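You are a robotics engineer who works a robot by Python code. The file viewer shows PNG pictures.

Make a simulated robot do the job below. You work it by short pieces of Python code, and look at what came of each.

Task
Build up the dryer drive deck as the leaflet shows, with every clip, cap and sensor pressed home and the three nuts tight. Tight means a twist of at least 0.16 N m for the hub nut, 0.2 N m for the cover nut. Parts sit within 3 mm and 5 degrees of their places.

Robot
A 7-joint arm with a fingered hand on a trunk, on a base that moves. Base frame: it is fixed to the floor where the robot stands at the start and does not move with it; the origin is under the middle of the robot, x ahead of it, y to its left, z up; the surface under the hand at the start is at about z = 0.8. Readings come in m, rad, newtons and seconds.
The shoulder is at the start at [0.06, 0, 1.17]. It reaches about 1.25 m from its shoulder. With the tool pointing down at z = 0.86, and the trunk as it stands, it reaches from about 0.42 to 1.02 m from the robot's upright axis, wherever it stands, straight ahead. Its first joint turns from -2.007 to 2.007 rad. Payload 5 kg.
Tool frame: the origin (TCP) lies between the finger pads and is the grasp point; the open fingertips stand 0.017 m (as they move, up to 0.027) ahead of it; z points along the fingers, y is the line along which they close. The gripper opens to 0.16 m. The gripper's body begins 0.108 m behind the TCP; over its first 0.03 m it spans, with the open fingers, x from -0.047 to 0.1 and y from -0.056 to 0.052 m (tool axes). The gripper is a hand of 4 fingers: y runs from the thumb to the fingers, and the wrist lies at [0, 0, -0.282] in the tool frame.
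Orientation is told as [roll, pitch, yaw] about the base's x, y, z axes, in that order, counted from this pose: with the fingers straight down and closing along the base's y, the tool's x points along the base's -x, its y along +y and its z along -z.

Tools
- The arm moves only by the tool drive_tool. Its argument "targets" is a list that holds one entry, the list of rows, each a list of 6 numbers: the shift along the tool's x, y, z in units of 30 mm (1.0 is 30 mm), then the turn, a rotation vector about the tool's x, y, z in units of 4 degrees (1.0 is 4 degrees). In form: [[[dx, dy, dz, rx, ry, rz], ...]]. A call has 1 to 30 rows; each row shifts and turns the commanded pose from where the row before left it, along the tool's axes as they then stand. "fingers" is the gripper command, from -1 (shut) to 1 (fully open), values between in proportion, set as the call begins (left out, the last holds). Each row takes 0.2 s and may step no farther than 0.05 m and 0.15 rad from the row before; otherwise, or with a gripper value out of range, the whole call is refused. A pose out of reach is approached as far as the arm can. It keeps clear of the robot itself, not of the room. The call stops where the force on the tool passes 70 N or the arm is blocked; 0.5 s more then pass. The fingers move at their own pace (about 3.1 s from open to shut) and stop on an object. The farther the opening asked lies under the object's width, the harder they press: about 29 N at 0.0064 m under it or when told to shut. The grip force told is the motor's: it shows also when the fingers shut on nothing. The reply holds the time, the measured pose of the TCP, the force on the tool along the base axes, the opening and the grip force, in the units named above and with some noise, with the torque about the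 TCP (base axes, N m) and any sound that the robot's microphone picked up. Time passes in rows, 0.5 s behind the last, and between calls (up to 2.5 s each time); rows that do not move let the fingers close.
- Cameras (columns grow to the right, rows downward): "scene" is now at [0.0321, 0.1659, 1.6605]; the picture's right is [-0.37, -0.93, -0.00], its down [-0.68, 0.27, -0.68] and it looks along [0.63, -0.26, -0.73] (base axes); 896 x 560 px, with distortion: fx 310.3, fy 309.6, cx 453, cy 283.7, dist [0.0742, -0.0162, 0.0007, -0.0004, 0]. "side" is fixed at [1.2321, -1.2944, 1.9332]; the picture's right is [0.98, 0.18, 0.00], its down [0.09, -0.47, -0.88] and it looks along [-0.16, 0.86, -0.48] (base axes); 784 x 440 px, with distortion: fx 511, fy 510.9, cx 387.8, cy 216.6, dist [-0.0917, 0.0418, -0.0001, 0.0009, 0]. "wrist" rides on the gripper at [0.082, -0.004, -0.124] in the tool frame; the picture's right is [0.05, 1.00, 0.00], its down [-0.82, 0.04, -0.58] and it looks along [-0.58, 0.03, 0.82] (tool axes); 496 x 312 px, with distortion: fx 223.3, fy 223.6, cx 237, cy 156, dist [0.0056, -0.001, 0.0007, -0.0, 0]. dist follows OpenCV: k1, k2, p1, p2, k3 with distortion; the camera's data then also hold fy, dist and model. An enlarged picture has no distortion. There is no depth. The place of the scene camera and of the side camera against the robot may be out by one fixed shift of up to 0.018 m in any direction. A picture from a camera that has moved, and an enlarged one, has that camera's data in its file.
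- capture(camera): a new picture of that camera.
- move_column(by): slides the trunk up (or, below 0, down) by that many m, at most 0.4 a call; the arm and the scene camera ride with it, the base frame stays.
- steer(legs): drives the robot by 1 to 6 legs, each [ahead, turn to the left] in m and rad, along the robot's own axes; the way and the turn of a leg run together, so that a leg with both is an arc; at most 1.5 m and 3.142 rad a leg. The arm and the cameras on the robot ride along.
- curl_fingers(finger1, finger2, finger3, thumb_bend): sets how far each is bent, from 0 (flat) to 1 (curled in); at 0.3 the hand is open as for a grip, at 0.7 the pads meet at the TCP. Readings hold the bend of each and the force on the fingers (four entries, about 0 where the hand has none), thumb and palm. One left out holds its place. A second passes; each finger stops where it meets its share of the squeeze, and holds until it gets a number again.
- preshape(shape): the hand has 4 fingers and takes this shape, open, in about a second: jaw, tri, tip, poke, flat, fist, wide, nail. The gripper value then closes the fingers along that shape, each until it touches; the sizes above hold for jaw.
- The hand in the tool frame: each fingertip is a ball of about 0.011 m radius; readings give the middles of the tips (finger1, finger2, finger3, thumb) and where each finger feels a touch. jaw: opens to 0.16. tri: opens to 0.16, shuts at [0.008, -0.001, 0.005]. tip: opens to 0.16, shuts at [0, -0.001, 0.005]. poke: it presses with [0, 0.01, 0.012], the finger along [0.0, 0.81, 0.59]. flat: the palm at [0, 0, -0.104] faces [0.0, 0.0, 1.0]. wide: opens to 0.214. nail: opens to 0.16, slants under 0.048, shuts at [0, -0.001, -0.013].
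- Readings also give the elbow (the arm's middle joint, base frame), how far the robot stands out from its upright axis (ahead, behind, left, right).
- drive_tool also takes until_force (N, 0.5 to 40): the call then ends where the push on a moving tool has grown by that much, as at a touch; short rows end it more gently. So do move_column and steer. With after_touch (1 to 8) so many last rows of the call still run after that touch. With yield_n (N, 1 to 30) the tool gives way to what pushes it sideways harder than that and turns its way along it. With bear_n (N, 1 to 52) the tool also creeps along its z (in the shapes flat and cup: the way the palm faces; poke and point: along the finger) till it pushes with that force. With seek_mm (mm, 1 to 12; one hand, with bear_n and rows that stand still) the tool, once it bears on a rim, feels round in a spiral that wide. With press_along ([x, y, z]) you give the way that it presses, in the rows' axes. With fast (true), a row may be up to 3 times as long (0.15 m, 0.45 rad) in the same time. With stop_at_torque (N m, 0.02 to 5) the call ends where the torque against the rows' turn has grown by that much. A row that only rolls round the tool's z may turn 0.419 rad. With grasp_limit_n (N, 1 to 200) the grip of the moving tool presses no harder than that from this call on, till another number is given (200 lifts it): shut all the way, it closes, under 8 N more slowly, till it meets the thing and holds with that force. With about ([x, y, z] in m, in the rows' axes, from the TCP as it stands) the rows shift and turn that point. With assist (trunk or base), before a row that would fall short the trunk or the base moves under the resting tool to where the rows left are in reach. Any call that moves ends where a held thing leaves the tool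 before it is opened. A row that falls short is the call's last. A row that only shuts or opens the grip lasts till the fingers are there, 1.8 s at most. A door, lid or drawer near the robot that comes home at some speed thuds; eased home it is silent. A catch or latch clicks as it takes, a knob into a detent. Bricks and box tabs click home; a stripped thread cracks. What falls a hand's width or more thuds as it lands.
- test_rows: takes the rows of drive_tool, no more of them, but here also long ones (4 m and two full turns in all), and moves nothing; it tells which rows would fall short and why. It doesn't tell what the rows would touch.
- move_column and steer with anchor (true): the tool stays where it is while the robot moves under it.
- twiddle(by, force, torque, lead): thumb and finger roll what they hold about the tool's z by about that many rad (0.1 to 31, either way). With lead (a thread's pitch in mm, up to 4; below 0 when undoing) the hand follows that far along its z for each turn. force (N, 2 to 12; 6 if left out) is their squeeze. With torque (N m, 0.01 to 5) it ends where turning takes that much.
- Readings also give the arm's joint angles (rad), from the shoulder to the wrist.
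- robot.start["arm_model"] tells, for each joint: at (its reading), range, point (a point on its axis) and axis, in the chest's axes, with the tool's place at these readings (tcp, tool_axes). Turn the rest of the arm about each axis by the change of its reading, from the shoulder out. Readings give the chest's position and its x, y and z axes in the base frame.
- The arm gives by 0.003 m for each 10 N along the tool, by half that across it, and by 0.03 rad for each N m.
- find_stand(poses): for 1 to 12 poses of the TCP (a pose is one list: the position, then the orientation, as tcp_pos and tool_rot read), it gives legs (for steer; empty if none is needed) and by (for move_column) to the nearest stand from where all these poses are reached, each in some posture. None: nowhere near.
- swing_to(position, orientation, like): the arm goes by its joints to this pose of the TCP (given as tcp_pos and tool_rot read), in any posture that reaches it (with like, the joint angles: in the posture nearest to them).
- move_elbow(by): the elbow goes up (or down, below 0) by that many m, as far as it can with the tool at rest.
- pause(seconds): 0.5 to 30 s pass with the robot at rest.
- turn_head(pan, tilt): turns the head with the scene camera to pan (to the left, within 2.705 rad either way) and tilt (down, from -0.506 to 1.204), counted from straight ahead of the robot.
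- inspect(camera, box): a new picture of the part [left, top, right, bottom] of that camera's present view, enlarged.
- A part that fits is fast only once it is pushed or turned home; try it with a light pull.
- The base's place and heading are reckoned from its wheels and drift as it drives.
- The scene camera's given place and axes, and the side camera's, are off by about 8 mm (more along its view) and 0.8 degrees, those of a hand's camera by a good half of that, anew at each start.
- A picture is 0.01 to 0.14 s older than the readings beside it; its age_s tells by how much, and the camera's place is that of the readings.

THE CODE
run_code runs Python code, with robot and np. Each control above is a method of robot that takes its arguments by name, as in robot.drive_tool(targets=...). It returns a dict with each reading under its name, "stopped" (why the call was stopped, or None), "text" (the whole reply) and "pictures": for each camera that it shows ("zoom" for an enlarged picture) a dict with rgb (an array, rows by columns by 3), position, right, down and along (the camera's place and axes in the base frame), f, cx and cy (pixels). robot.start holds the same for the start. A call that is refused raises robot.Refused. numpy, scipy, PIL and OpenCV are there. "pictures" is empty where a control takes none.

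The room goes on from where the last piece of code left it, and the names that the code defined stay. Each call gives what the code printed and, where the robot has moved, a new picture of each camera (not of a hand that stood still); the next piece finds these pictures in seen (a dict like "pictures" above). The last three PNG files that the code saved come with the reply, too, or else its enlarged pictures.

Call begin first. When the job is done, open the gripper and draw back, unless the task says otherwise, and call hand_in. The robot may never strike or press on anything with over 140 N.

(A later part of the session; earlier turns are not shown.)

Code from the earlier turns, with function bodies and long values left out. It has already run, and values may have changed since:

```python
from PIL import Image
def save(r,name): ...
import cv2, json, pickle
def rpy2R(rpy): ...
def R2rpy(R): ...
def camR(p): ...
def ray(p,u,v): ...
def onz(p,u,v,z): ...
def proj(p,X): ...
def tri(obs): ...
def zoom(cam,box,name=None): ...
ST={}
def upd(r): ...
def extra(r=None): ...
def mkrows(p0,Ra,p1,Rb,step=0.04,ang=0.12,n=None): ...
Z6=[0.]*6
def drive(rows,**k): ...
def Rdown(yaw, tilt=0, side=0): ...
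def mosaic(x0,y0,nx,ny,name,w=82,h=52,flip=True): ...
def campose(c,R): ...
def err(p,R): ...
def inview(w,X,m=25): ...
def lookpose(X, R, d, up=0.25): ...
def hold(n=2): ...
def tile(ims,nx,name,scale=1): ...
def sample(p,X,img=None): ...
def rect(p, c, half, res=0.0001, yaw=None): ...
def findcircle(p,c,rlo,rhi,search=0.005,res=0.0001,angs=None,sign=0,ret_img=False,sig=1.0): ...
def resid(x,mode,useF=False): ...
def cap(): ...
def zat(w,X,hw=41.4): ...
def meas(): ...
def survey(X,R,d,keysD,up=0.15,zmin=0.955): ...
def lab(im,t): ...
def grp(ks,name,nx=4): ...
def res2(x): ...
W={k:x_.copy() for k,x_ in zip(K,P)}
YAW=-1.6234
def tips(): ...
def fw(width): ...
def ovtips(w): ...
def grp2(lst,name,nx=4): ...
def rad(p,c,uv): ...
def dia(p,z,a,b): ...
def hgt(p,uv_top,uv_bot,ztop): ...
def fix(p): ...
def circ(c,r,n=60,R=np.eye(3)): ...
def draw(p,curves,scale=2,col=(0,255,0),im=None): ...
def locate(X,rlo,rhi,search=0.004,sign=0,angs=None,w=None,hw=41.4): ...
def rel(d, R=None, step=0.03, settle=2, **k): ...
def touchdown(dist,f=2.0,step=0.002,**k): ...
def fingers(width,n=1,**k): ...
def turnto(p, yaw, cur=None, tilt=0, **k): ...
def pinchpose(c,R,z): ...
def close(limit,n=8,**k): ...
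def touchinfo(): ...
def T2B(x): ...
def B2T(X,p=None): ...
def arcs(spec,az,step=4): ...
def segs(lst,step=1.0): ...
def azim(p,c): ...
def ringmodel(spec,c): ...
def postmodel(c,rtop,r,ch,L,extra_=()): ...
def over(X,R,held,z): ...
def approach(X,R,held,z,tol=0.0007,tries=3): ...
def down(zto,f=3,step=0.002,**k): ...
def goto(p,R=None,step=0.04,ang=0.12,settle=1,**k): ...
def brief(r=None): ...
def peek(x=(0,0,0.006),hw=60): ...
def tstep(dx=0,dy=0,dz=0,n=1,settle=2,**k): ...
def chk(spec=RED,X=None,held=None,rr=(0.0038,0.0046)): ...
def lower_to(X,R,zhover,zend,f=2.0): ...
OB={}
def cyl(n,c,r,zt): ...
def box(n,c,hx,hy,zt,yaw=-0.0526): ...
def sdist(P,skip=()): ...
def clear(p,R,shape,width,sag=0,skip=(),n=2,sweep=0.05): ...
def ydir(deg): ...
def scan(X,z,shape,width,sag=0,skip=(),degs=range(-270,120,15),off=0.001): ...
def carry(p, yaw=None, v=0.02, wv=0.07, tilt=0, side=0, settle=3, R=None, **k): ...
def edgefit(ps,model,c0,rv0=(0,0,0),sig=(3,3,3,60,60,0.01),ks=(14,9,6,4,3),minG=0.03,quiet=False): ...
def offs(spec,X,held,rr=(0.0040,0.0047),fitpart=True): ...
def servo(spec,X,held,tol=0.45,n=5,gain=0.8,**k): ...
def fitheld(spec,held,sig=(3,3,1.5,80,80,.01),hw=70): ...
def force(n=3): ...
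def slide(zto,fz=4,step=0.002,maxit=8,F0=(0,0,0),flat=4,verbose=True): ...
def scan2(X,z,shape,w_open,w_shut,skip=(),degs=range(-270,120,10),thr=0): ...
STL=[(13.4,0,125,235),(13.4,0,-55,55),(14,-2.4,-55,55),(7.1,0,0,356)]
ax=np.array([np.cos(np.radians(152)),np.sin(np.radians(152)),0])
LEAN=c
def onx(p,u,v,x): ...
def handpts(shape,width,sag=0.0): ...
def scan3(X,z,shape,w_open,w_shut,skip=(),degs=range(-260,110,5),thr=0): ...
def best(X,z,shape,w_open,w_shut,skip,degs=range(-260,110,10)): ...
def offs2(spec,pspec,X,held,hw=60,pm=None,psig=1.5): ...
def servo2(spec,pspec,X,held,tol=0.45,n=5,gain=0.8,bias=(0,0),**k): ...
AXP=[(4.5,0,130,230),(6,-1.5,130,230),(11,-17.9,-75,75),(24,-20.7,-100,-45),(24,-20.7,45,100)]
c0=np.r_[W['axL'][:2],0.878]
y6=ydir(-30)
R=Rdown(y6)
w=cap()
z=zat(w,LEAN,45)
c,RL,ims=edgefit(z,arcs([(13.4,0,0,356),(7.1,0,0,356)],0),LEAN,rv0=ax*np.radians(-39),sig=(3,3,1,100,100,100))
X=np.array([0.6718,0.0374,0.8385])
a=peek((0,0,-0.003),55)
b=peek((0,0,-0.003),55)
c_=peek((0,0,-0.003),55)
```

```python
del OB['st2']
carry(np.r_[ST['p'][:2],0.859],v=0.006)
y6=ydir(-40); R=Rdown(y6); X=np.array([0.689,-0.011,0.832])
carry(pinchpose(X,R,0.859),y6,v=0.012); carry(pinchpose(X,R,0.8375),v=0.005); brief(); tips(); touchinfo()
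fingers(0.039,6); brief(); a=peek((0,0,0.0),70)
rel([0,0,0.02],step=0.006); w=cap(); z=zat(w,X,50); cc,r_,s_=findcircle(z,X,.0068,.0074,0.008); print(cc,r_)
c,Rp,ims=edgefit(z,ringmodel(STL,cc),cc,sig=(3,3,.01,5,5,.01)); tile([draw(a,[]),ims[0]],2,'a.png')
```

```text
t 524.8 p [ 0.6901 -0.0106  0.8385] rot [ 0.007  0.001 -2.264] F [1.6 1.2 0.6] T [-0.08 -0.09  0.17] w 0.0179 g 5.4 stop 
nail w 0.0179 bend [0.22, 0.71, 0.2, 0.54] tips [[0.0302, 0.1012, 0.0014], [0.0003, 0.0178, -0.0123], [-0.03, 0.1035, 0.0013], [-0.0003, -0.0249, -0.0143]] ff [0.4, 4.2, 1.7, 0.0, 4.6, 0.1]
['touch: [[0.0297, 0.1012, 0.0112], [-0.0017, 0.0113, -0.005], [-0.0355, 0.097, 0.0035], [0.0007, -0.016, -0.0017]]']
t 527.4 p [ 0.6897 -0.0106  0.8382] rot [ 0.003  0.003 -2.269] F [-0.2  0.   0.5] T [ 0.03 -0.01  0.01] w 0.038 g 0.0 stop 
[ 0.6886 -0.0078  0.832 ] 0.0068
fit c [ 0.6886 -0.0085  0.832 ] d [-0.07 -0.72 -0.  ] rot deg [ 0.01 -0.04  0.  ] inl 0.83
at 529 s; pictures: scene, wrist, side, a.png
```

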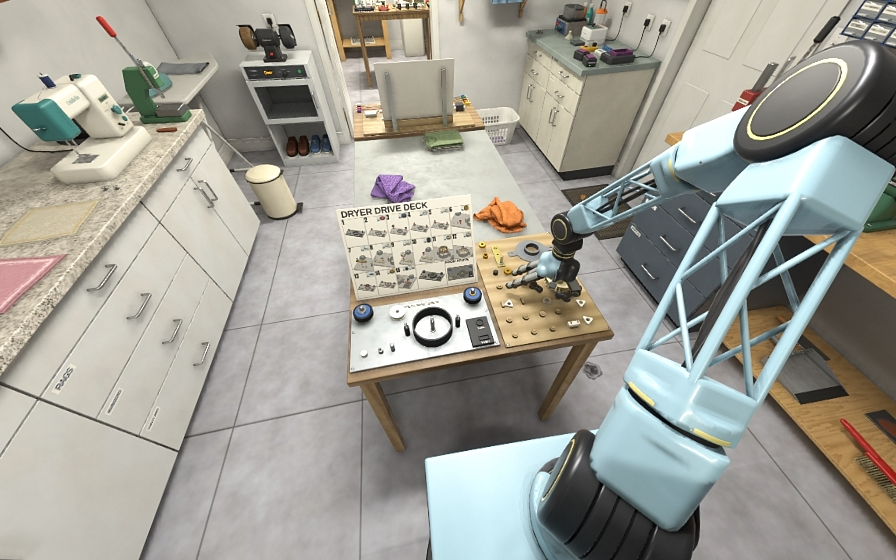

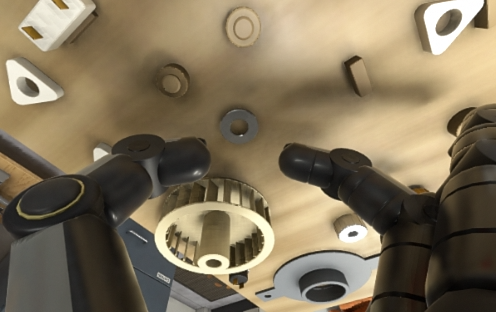

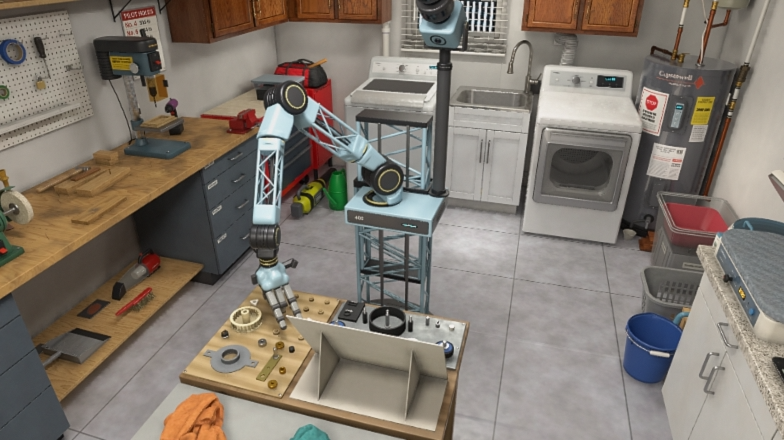

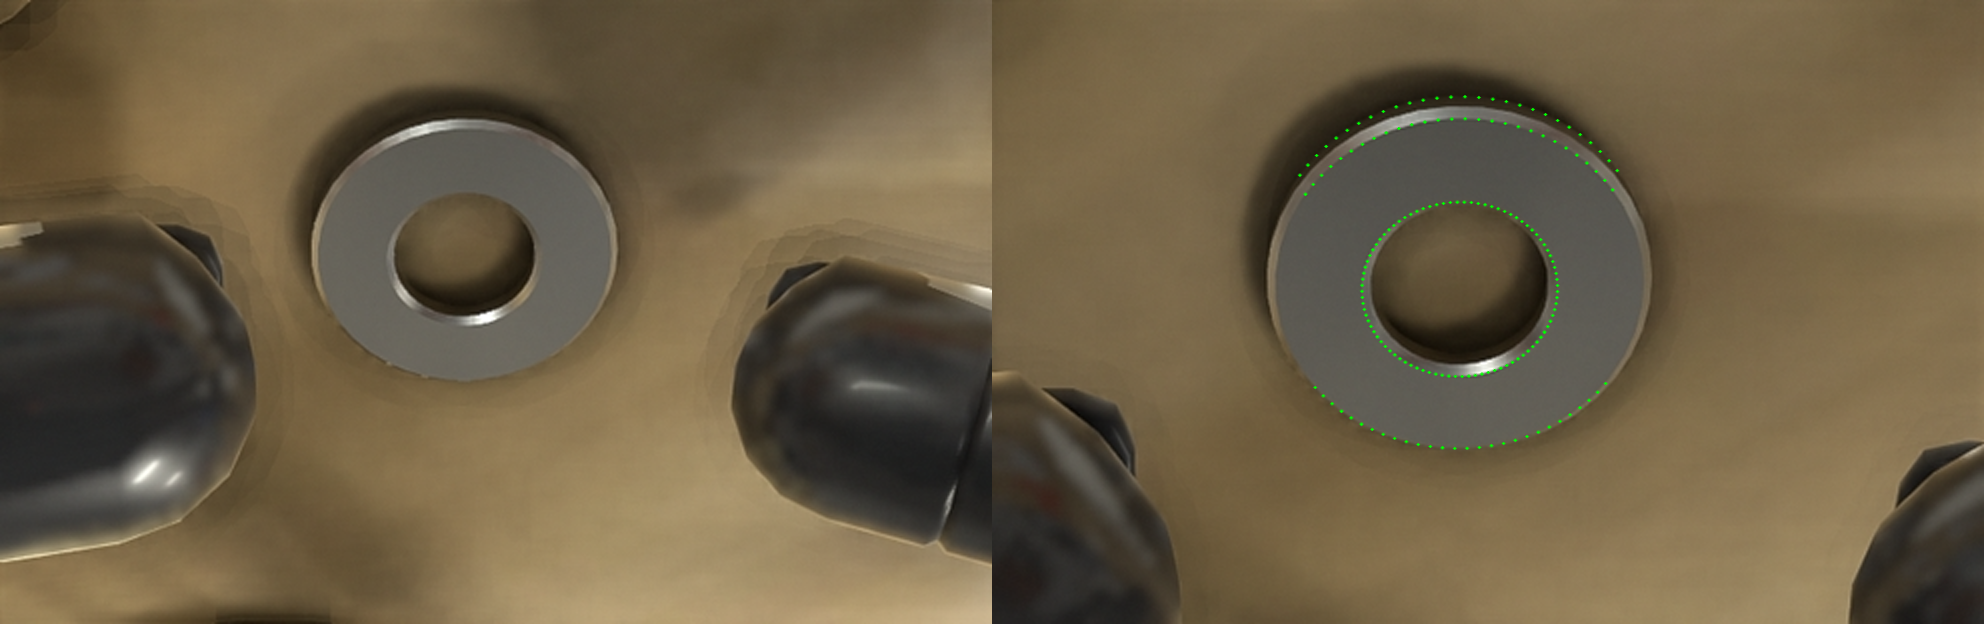

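```python
W['st2']=c; y6=ydir(-36); R=Rdown(y6); ST['yaw']=y6
def nailpick(X,R,zh=0.838,limit=5,spec=None,lift=0.018):
    lower_to(X,R,zh,zh-0.015,f=2.5); tips()
    r=drive([Z6]*9,fingers=-1.0,grasp_limit_n=limit,bear_n=3); brief(); tips(); touchinfo()
    carry(ST['p']+[0,0,lift],v=0.003); tips(); touchinfo()
nailpick(W['st2'],R)
h1,n1,a=fitheld(STL,np.array([0,-0.002,-0.0043]),hw=55,sig=(2,2,1,100,100,.01))
upd(robot.pause(seconds=3)); tips(); h1,n1,b=fitheld(STL,h1,hw=55,sig=(2,2,1,100,100,.01)); tile([a,b],2,'a.png')
```

```text
t 533.5 p [ 0.6891 -0.0088  0.8276] rot [-0.001 -0.002 -2.201] F [-0.2 -0.2  1.7] T [-0.03  0.    0.01] w 0.0389 g 0.1 stop stopped in row 10: the force on the tool changed by as much as was asked; the commanded po
['touch: [-, [0.0016, 0.0237, -0.0012], -, -]']
err [-0.3  0.3]
nail w 0.0389 bend [0.02, 0.65, 0.01, 0.5] tips [[0.0298, 0.1233, -0.0137], [-0.0005, 0.0303, -0.0125], [-0.0299, 0.1246, -0.0153], [0.0, -0.0313, -0.0143]] ff [0.0, 1.4, 0.0, 0.0, 0.2, 0.0]
t 536.4 p [ 0.6894 -0.01    0.8309] rot [ 0.022 -0.004 -2.197] F [ 2.6 -1.3  6.8] T [-0.53 -0.59  0.13] w 0.0168 g 5.0 stop 
nail w 0.0168 bend [0.12, 0.71, 0.14, 0.54] tips [[0.0294, 0.1118, -0.0055], [-0.0002, 0.0179, -0.0117], [-0.03, 0.1107, -0.0042], [0.0009, -0.0257, -0.0126]] ff [2.6, 4.5, 4.0, 0.0, 4.4, 0.1]
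['touch: [[0.0302, 0.1112, 0.0045], [0.0013, 0.0105, -0.0027], [-0.03, 0.111, 0.0042], [-0.0031, -0.0162, -0.0009]]']
nail w 0.0168 bend [0.21, 0.71, 0.21, 0.54] tips [[0.0299, 0.1025, 0.0014], [-0.0002, 0.0179, -0.0117], [-0.0299, 0.1028, 0.002], [0.0009, -0.0257, -0.0126]] ff [0.0, 4.5, 0.0, 0.0, 4.4, 0.1]
['touch: [-, [0.002, 0.0106, -0.0013], -, [-0.0028, -0.0157, -0.0013]]']
fit c [ 0.6867 -0.0074  0.8501] d [-0.52  0.42 -0.17] rot deg [ 1.   -0.88  0.  ] inl 0.86
held [ 0.04 -2.67 -4.14] normal [-0.0256 -0.0005 -0.9997]
nail w 0.0168 bend [0.21, 0.71, 0.21, 0.54] tips [[0.0299, 0.1025, 0.0014], [-0.0002, 0.0179, -0.0117], [-0.0299, 0.1028, 0.002], [0.0009, -0.0257, -0.0126]] ff [0.0, 4.6, 0.0, 0.0, 4.4, 0.0]
fit c [ 0.6866 -0.0074  0.85  ] d [-0.03 -0.06 -0.1 ] rot deg [ 0.9  -0.72 -0.  ] inl 0.86
held [-0.03 -2.66 -4.04] normal [-0.0226  0.0008 -0.9997]
at 542 s; pictures: scene, wrist, side, a.png
```

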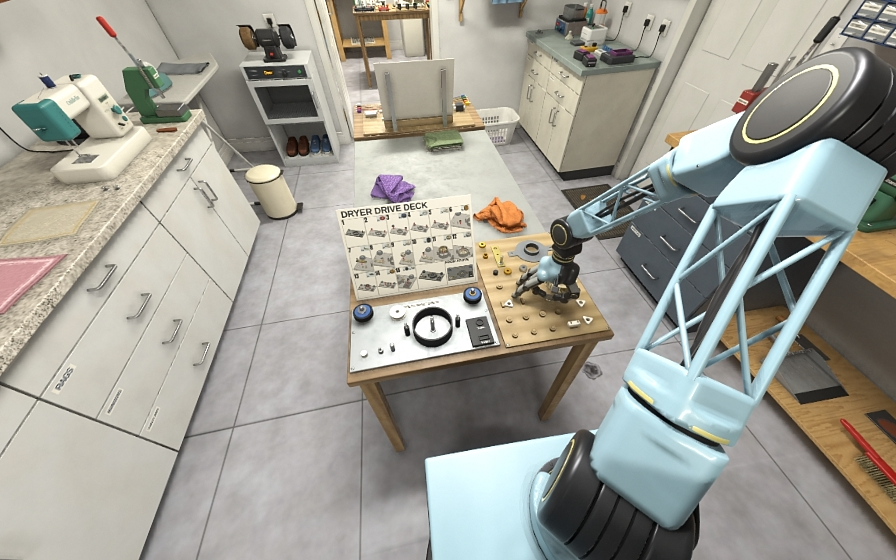

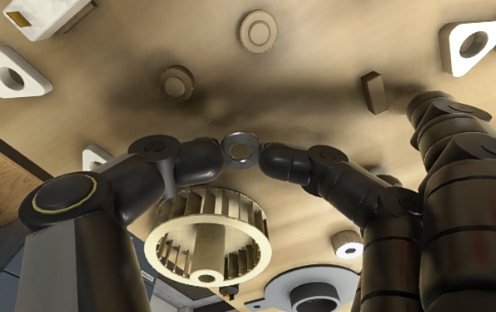

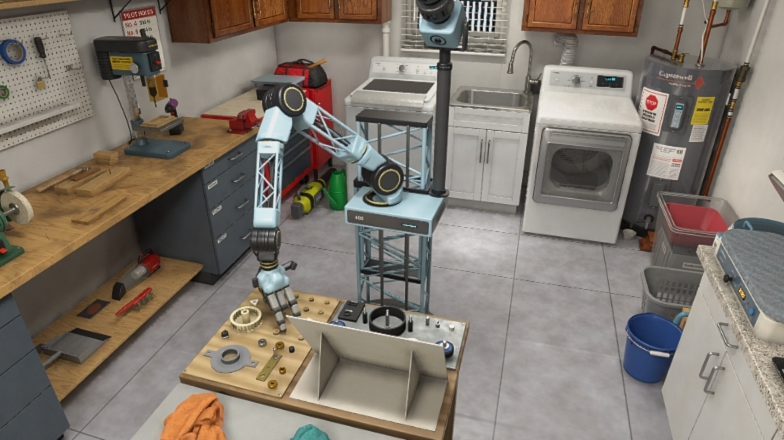

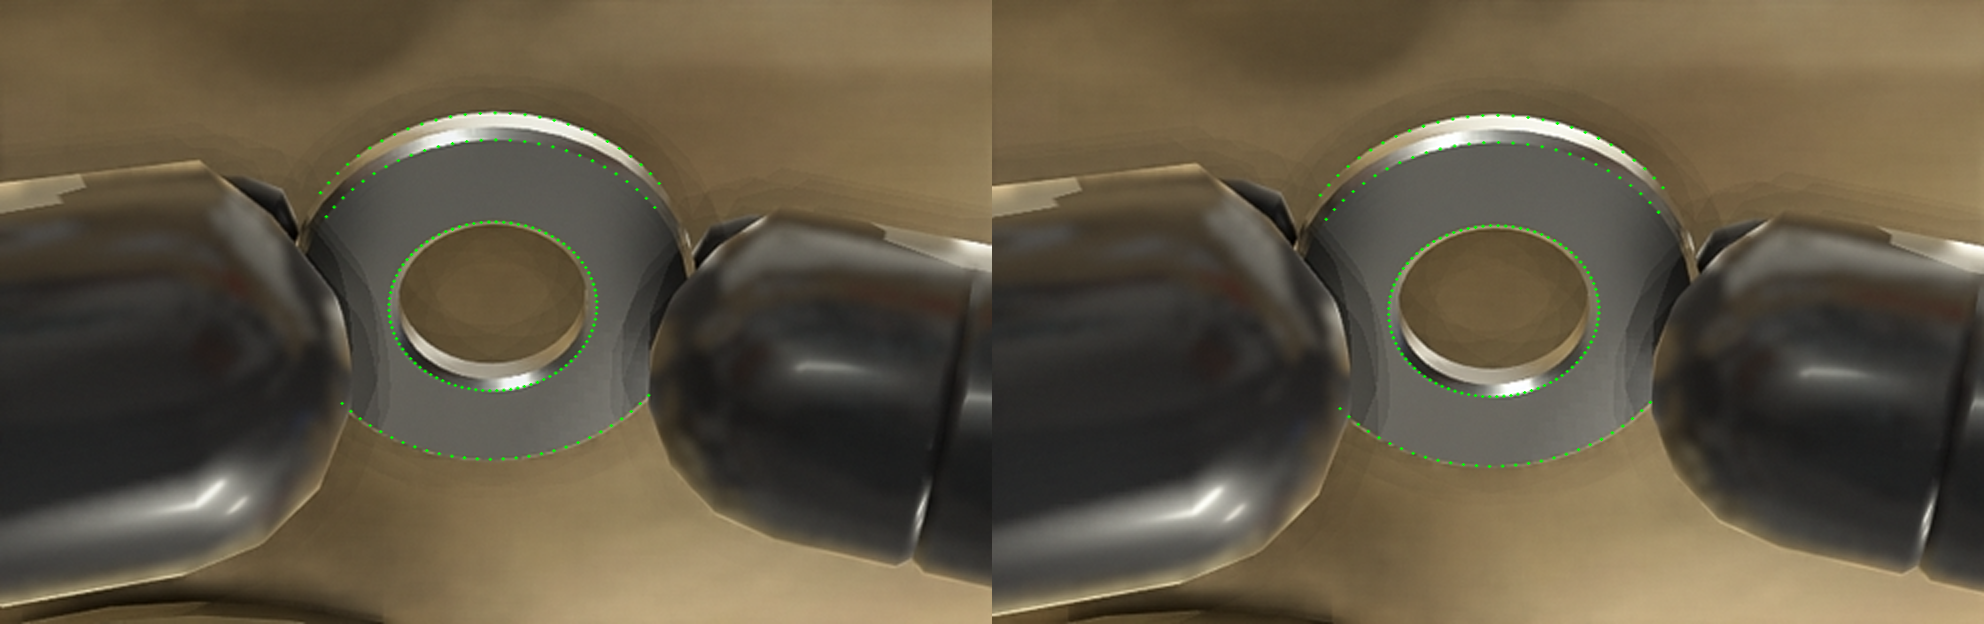

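```python
HELD=h1
_=scan3(W['axR'],0.873,'nail',0.04,0.017,skip=('axR','rolR','rolRh'),degs=range(-45,0,5),thr=0)
y7=ydir(-25); R=Rdown(y7)
carry(np.r_[ST['p'][:2],0.925],v=0.015); carry(over(W['axR'],R,HELD,0.925),y7,v=0.03); tips()
approach(W['axR'],R,HELD,0.894,tol=0.0012)
a=servo2(STL,AXP,W['axR'],HELD,bias=(0.3,0))
r=down(0.884,2.5,step=0.0015); d,b=offs2(STL,AXP,W['axR'],HELD); tile([a,b],2,'a.png')
```

```text
[(-40, 4.9, 'leaf', 2), (-35, 11.0, 'leaf', 2), (-30, 17.4, 'leaf', 2), (-25, 23.1, 'leaf', 2), (-20, 26.0, 'ring', 3), (-15, 16.7, 'ring', 3), (-10, 7.9, 'ring', 3), (-5, 0.6, 'ring', 3)]
nail w 0.0168 bend [0.21, 0.71, 0.21, 0.55] tips [[0.0299, 0.1025, 0.0014], [-0.0002, 0.0179, -0.0117], [-0.0299, 0.1028, 0.002], [0.0009, -0.0257, -0.0126]] ff [0.0, 4.5, 0.1, 0.0, 4.4, 0.0]
approach err mm [-0.9  0.   2.5]
  off [-0.77 -0.27  7.81] part [-0.2 -2.7 -4.1] n [-0.057  0.008] post [-1.3 -0.7]
  off [-0.83 -0.27  7.91] part [-0.2 -2.7 -4. ] n [-0.057  0.008] post [-1.3 -0.7]
  off [0.24 0.05 5.91] part [-0.2 -2.6 -4.1] n [-0.058  0.007] post [-0.2  0.3]
  off [ 0.35 -0.03  5.71] part [-0.2 -2.7 -4.1] n [-0.058  0.007] post [-0.1  0.4]
  off [-0.68  0.04  6.88] part [-0.2 -2.6 -4.1] n [-0.058  0.007] post [-0.3 -0.3]
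t 555.1 p [ 0.9316 -0.0692  0.8829] rot [-0.001  0.001 -2.007] F [ 0.3  0.8 -0.4] T [ 0.   -0.03  0.  ] w 0.0168 g 5.4 stop 
  off [ 0.78 -0.47 -5.12] part [-0.2 -2.7 -4.1] n [-0.046  0.011] post [-0.6  0.2]
at 555 s; pictures: scene, wrist, side, a.png
```

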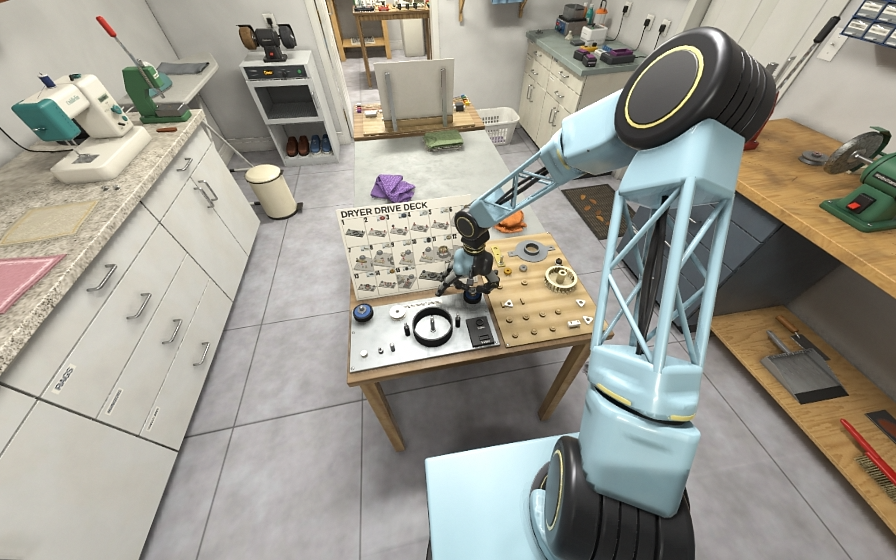

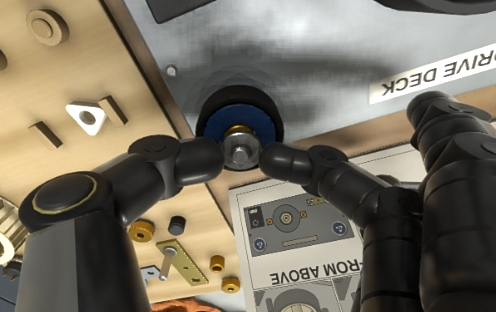

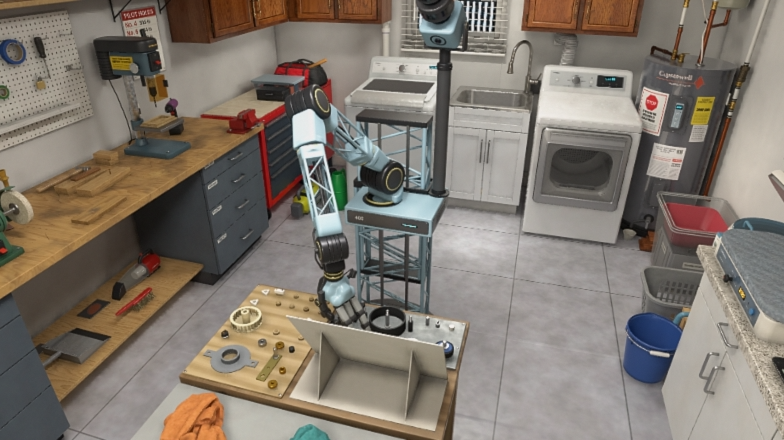

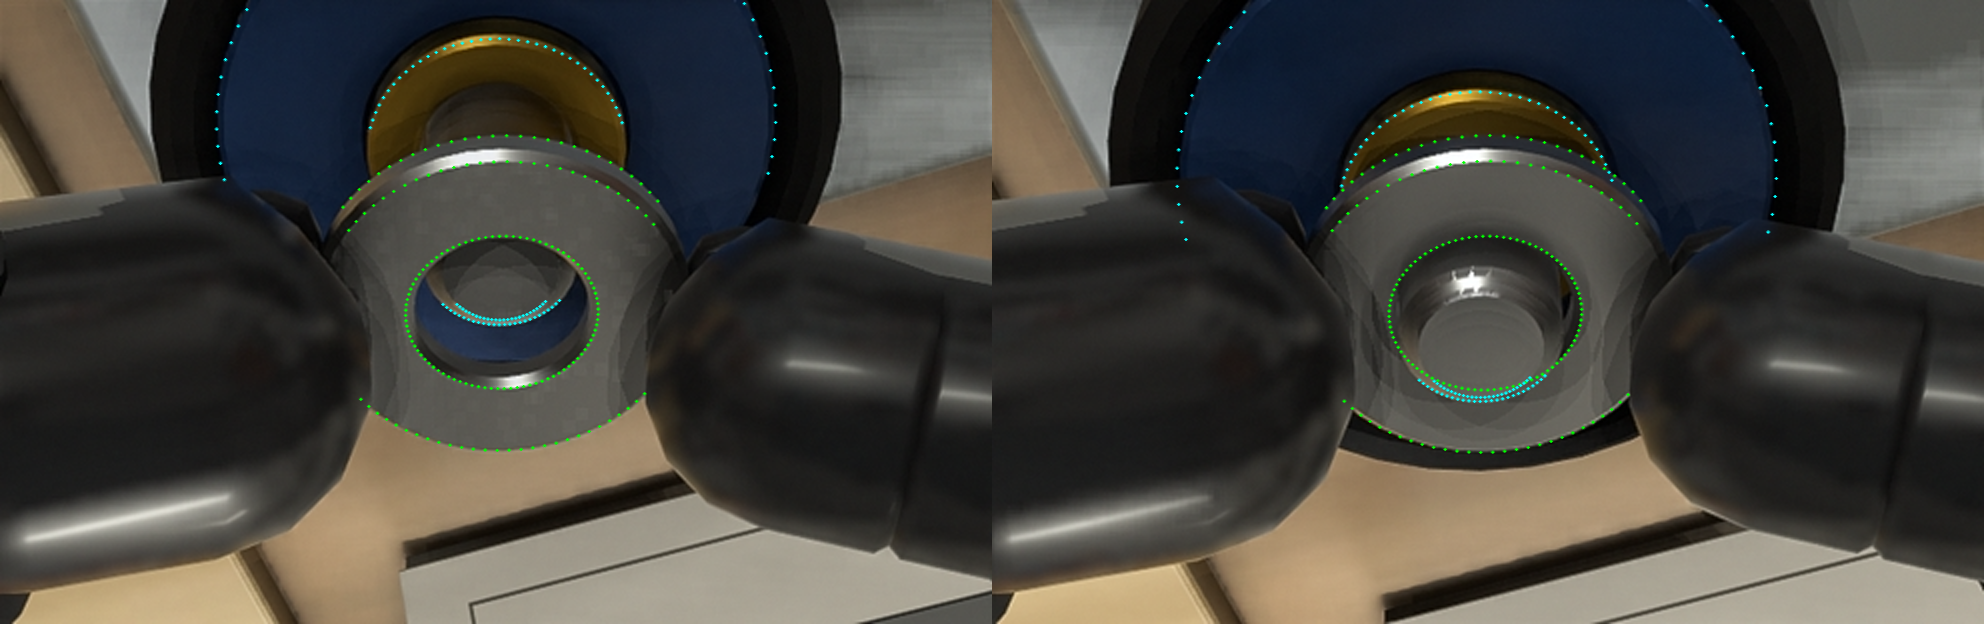

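```python
tstep(0.3,-0.3,0)
r=down(0.870,2.5,step=0.0015); touchinfo()
fingers(0.040,5); rel([0,0,0.06],step=0.01,until_force=4); brief()
w=cap(); z=zat(w,W['axR']-[0,0,0.012],45); cyl('stR',W['axR'],.014,.878)
R=Rdown(YAW,0.3); Xl=np.array([0.945,-0.172,0.862]); p=lookpose(Xl,R,0.2,0.3); print(p,clear(p,R,'nail',0.04,n=3))
goto(p,R,settle=3); ST['yaw']=YAW; wl=cap(); Image.fromarray(cv2.resize(wl['rgb'],None,fx=2,fy=2)).save('b.png'); tile([z],1,'a.png',2); print(proj(wl,Xl))
```

```text
t 558.0 p [ 0.931  -0.0686  0.8734] rot [-0.001  0.001 -2.007] F [0.7 0.  1.1] T [-0.05 -0.01 -0.01] w 0.0169 g 4.9 stop stopped in row 9: the force on the tool changed by as much as was asked; the commanded pos
['touch: [-, [0.0001, 0.0104, -0.0025], -, [-0.0012, -0.0158, -0.0026]]']
t 563.1 p [ 0.9309 -0.0687  0.9341] rot [-0.001  0.001 -2.007] F [ 0.1 -0.6  0. ] T [ 0.    0.02 -0.03] w 0.0387 g 0.1 stop 
[ 0.9457 -0.1716  0.931 ] [(20.5, 'leaf', 2), (88.0, 'rolR', 1), (94.0, 'axR', 1)]
[[238.5605  86.137 ]]
at 565 s; pictures: scene, wrist, side, b.png, a.png
```

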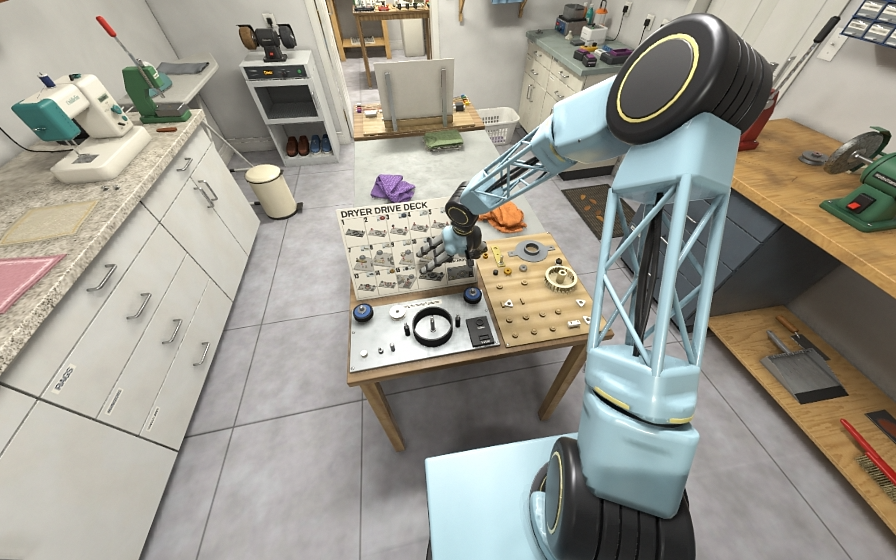

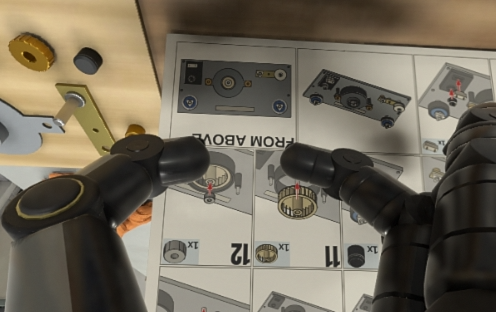

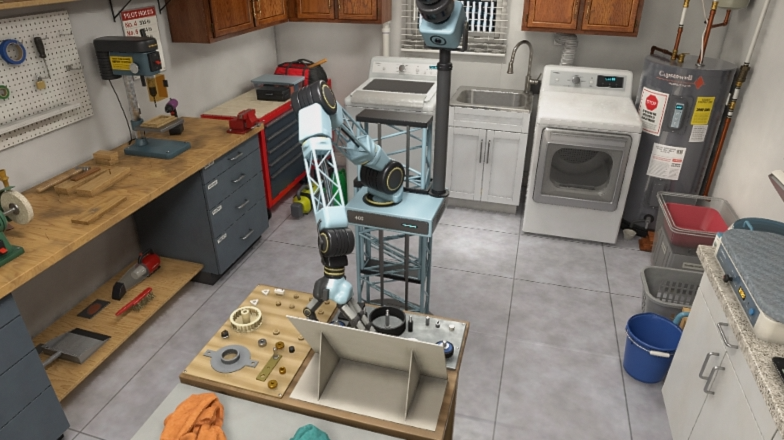

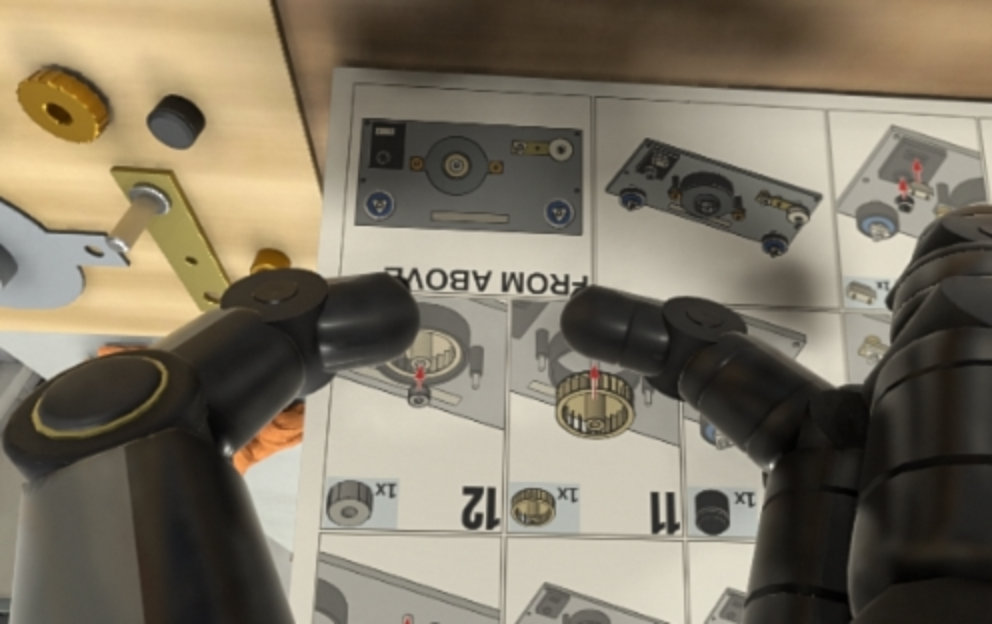

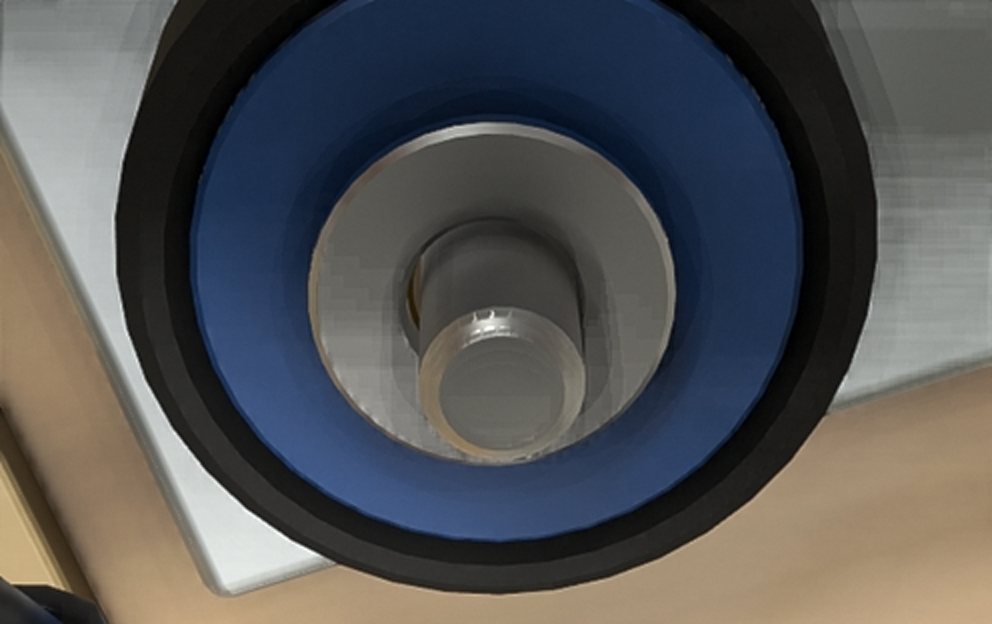

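```python
brief()
A=[zoom('wrist',[172,54,254,106])['rgb'],zoom('wrist',[218,54,300,106])['rgb'],zoom('wrist',[172,74,254,126])['rgb'],zoom('wrist',[218,74,300,126])['rgb'],zoom('wrist',[298,66,380,118])['rgb'],zoom('wrist',[400,66,482,118])['rgb']]
A=[a[::-1,::-1] for a in A]; tile([A[3],A[2],A[1],A[0],A[5],A[4]],2,'a.png',2)
goto([0.93,-0.05,0.96],Rdown(YAW)); brief()
```

```text
t 564.9 p [ 0.9492 -0.1693  0.9304] rot [ 0.002 -0.3   -1.622] F [0.1 0.5 0.5] T [ 0.03  0.05 -0.03] w 0.0387 g 0.2 stop 
t 566.1 p [ 0.9284 -0.0528  0.9585] rot [ 0.    -0.006 -1.618] F [0.2 0.4 0.8] T [ 0.05 -0.03 -0.01] w 0.0387 g 0.1 stop
at 566 s; pictures: scene, wrist, side, a.png
```

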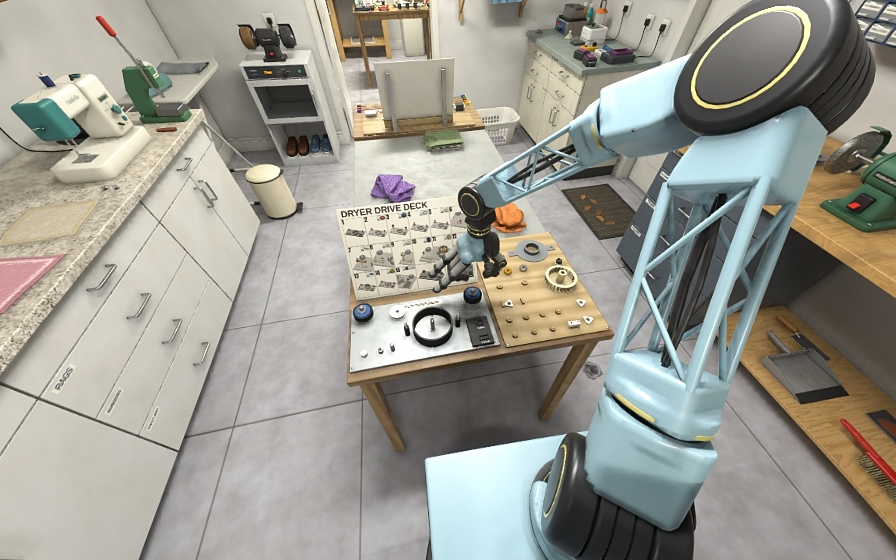

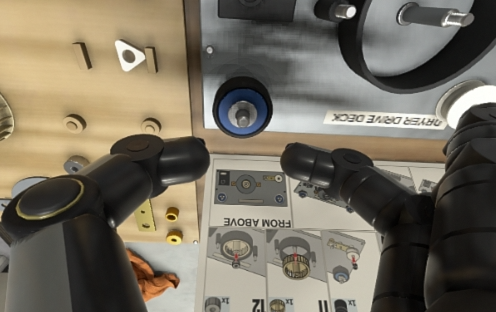

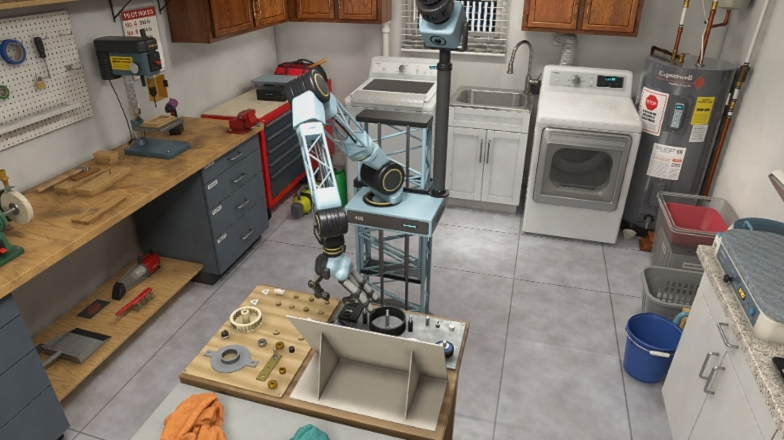

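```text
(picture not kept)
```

```python
def clipmodel(rot_to_cam,top_only=False,hidey=None,hole=True):
    # apex on +x of the part frame; rot_to_cam: camera azimuth in the part frame
    P=[];T=[]
    for k in range(3):
        a=k*2*np.pi/3; cc=12*np.array([np.cos(a),np.sin(a),0])
        for t in np.radians(np.arange(-56,57,8)): P.append(cc+3.8*np.array([np.cos(a+t),np.sin(a+t),0])); T.append([-np.sin(a+t),np.cos(a+t),0])
        n_=np.array([np.cos(a+np.pi/3),np.sin(a+np.pi/3),0]); t_=np.array([-n_[1],n_[0],0])
        for s_ in np.arange(-10,10.1,0.7): P.append(9.8*n_+s_*t_); T.append(t_)
    P=np.array(P);T=np.array(T)
    if hidey is not None:
        m=~((np.abs(P[:,1])<hidey)); P=P[m];T=T[m]
    P=P*1e-3
    if hole:
        P2,T2=arcs([(6.4,0,0,356)],0,6); P=np.vstack([P,P2]);T=np.vstack([T,T2])
    return P,T
def fitclip(z,c0,ang,sig=(3,3,.01,5,5,150),**k):
    c,Rp,ims=edgefit(z,clipmodel(0,**k),c0,rv0=(0,0,np.radians(ang)),sig=sig,quiet=True)
    a=np.degrees(np.arctan2(Rp[1,0],Rp[0,0])); a=ang+(a-ang+180)%360-180
    print('clip',c,'d',np.round((c-c0)*1e3,1),'apex',round(a,1),'tilt deg',np.round(np.degrees(Rp[:2,2]),1)); return c,a,Rp,ims[0]
y8=ydir(-183); R=Rdown(y8)
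turnto(pinchpose(W['clipB']+[-0.003,0,0],R,0.94),y8); goto(pinchpose(W['clipB']+[-0.003,0,0],R,0.865),R,settle=3); print(ST['r']['joint angles'])
w=cap(); z=zat(w,W['clipB'],45); c,ang,Rp,im=fitclip(z,W['clipB'],-183); tile([im],1,'a.png')
```

```text
[0.586, 0.654, 0.079, 1.941, -0.086, 0.55, 1.082]
clip [0.5898 0.0296 0.8355] d [0.8 0.2 0. ] apex -172.7 tilt deg [-0.  -0.1]
at 573 s; pictures: scene, wrist, side, a.png
```

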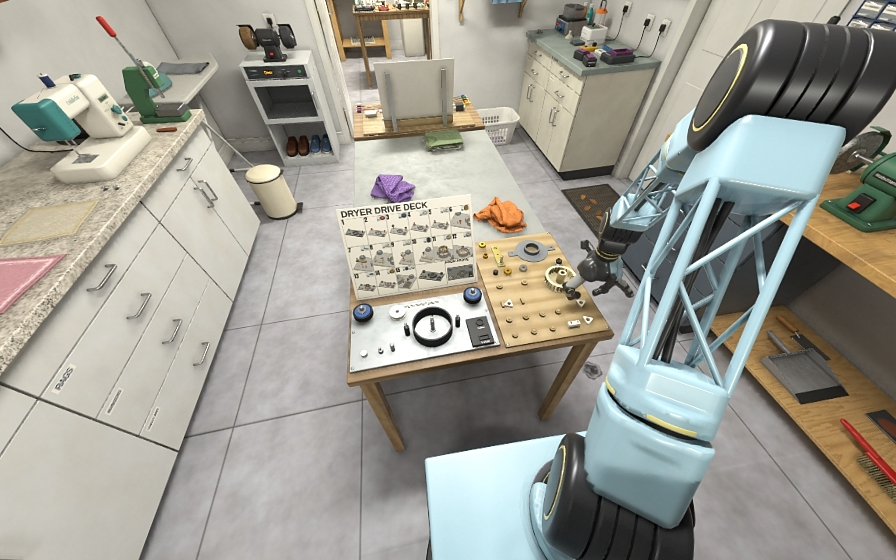

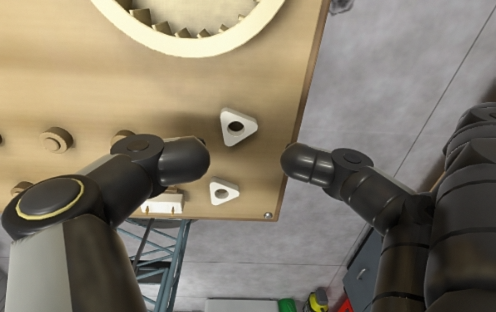

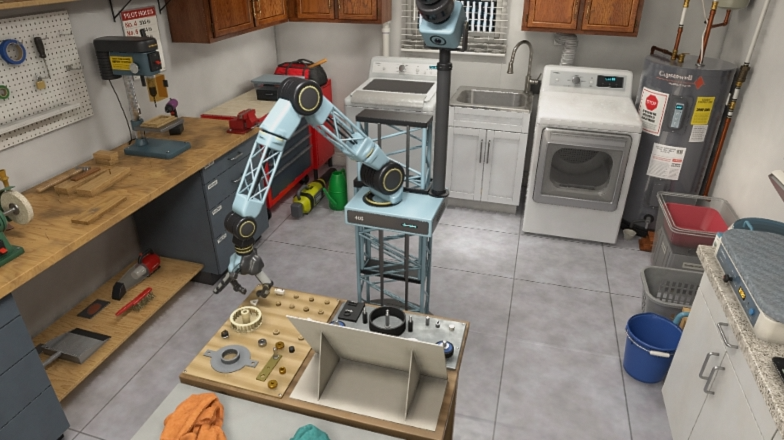

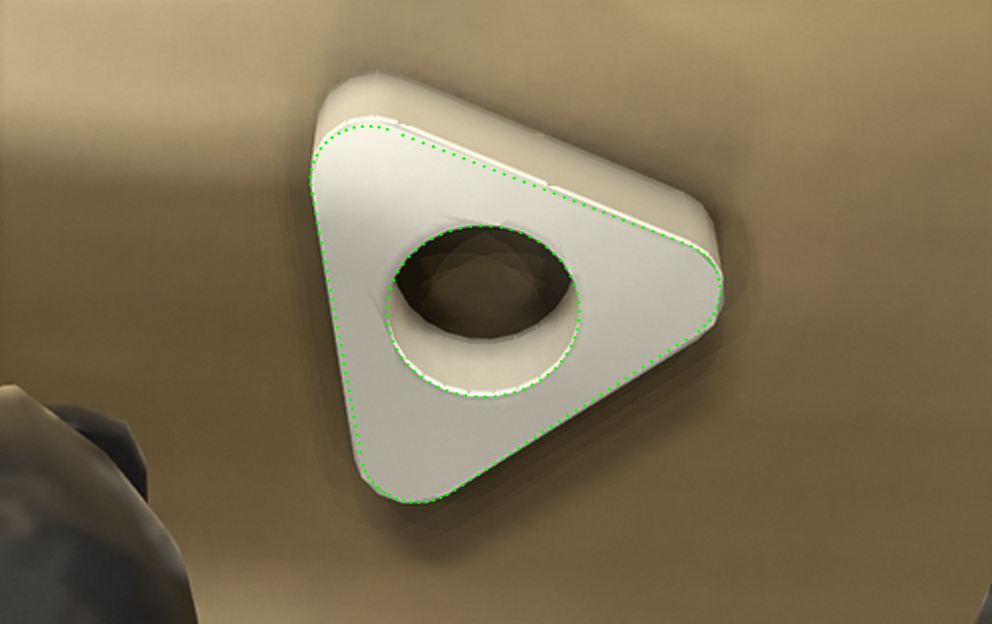

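```python
def clipmodel(rot_to_cam,hidey=None,hole=True):
    P=[];T=[]
    for k in range(3):
        a=k*2*np.pi/3; cc=12.1*np.array([np.cos(a),np.sin(a),0])
        for t in np.radians(np.arange(-56,57,8)): P.append(cc+3.95*np.array([np.cos(a+t),np.sin(a+t),0])); T.append([-np.sin(a+t),np.cos(a+t),0])
        n_=np.array([np.cos(a+np.pi/3),np.sin(a+np.pi/3),0]); t_=np.array([-n_[1],n_[0],0])
        for s_ in np.arange(-10,10.1,0.7): P.append(10.0*n_+s_*t_); T.append(t_)
    P=np.array(P);T=np.array(T)
    if hidey is not None:
        m=~((np.abs(P[:,1])<hidey)); P=P[m];T=T[m]
    P=P*1e-3
    if hole:
        P2,T2=arcs([(6.4,0,0,356)],0,6); P=np.vstack([P,P2]);T=np.vstack([T,T2])
    return P,T
def u2(deg): return np.array([np.cos(np.radians(deg)),np.sin(np.radians(deg)),0])
def tooldeg(): return np.degrees(ST['yaw'])+90
def heldclip(held,flip=0,hw=55,sig=(2,2,1,100,100,100)):
    z=peek(held,hw); c0=z['tcp']+z['Rt']@held; ty=np.degrees(np.arctan2(z['Rt'][1,1],z['Rt'][0,1]))
    c,a,Rp,im=fitclip(z,c0,ty+flip,sig=sig,hidey=5); h=B2T(c,z); n=z['Rt'].T@Rp[:,2]
    print('  held',np.round(h*1e3,2),'rel apex',round(a-ty-flip,1),'n',np.round(n[:2],3)); return h,a-ty-flip,n,im
y8=ydir(ang); R=Rdown(y8); ST['yaw']=y8; X=c+0.003*u2(ang)
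goto(pinchpose(X,R,0.85),R,step=0.01,ang=0.05,settle=2)
nailpick(X,R,limit=6)
h1,ra,n1,a=heldclip(np.array([0,-0.005,-0.007]))
upd(robot.pause(seconds=4)); tips(); h1,ra,n1,b=heldclip(h1); tile([a,b],2,'a.png')
```

```text
t 578.7 p [0.5871 0.0281 0.827 ] rot [ 0.005 -0.003  1.703] F [1.  0.3 1.5] T [-0.06 -0.09  0.  ] w 0.0401 g 0.1 stop stopped in row 10: the force on the tool changed by as much as was asked; the commanded po
['touch: [-, -, -, [0.0005, -0.0336, -0.001]]']
err [ 1.2 -1. ]
nail w 0.0401 bend [0.03, 0.65, 0.02, 0.5] tips [[0.0298, 0.1222, -0.0123], [0.0001, 0.0298, -0.0121], [-0.0298, 0.1237, -0.014], [-0.0002, -0.033, -0.0139]] ff [0.0, 0.1, 0.0, 0.0, 1.2, 0.0]
t 581.7 p [0.5868 0.0291 0.8258] rot [ 0.005 -0.003  1.703] F [0.2 0.  2.9] T [-0.01 -0.01  0.03] w 0.0193 g 5.4 stop 
nail w 0.0193 bend [0.24, 0.71, 0.28, 0.54] tips [[0.0298, 0.098, 0.0041], [0.0003, 0.0182, -0.0132], [-0.0303, 0.0936, 0.0044], [-0.0006, -0.0238, -0.0142]] ff [0.0, 5.5, 0.1, 0.1, 5.8, 0.1]
['touch: [-, [0.0, 0.0111, -0.0108], -, [0.0003, -0.0147, -0.0086]]']
nail w 0.0187 bend [0.25, 0.71, 0.28, 0.54] tips [[0.0297, 0.0966, 0.0047], [0.0003, 0.0182, -0.0132], [-0.0303, 0.0936, 0.0044], [0.0006, -0.0249, -0.0144]] ff [0.0, 4.3, 0.1, 0.1, 4.1, 0.0]
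['touch: [-, [-0.0004, 0.0105, -0.0095], -, [-0.0002, -0.0152, -0.0088]]']
clip [0.5914 0.031  0.8513] d [0.  0.8 1.1] apex -173.3 tilt deg [ 0.3 -1.1]
  held [-0.81 -5.13 -8.1 ] rel apex -0.9 n [0.017 0.002]
nail w 0.0001 bend [0.18, 0.76, 0.18, 0.85] tips [[0.0304, 0.1063, -0.0012], [0.0, 0.007, -0.0115], [-0.0294, 0.1055, 0.0003], [0.0001, -0.0121, -0.0142]] ff [0.1, 0.1, 0.0, 0.0, 0.0, 0.0]
clip [0.5909 0.0311 0.8513] d [-0.5  0.1  0. ] apex -169.4 tilt deg [-1.4  3.2]
  held [-1.01 -4.61 -8.15] rel apex 3.0 n [-0.062  0.022]
at 588 s; pictures: scene, wrist, side, a.png
```

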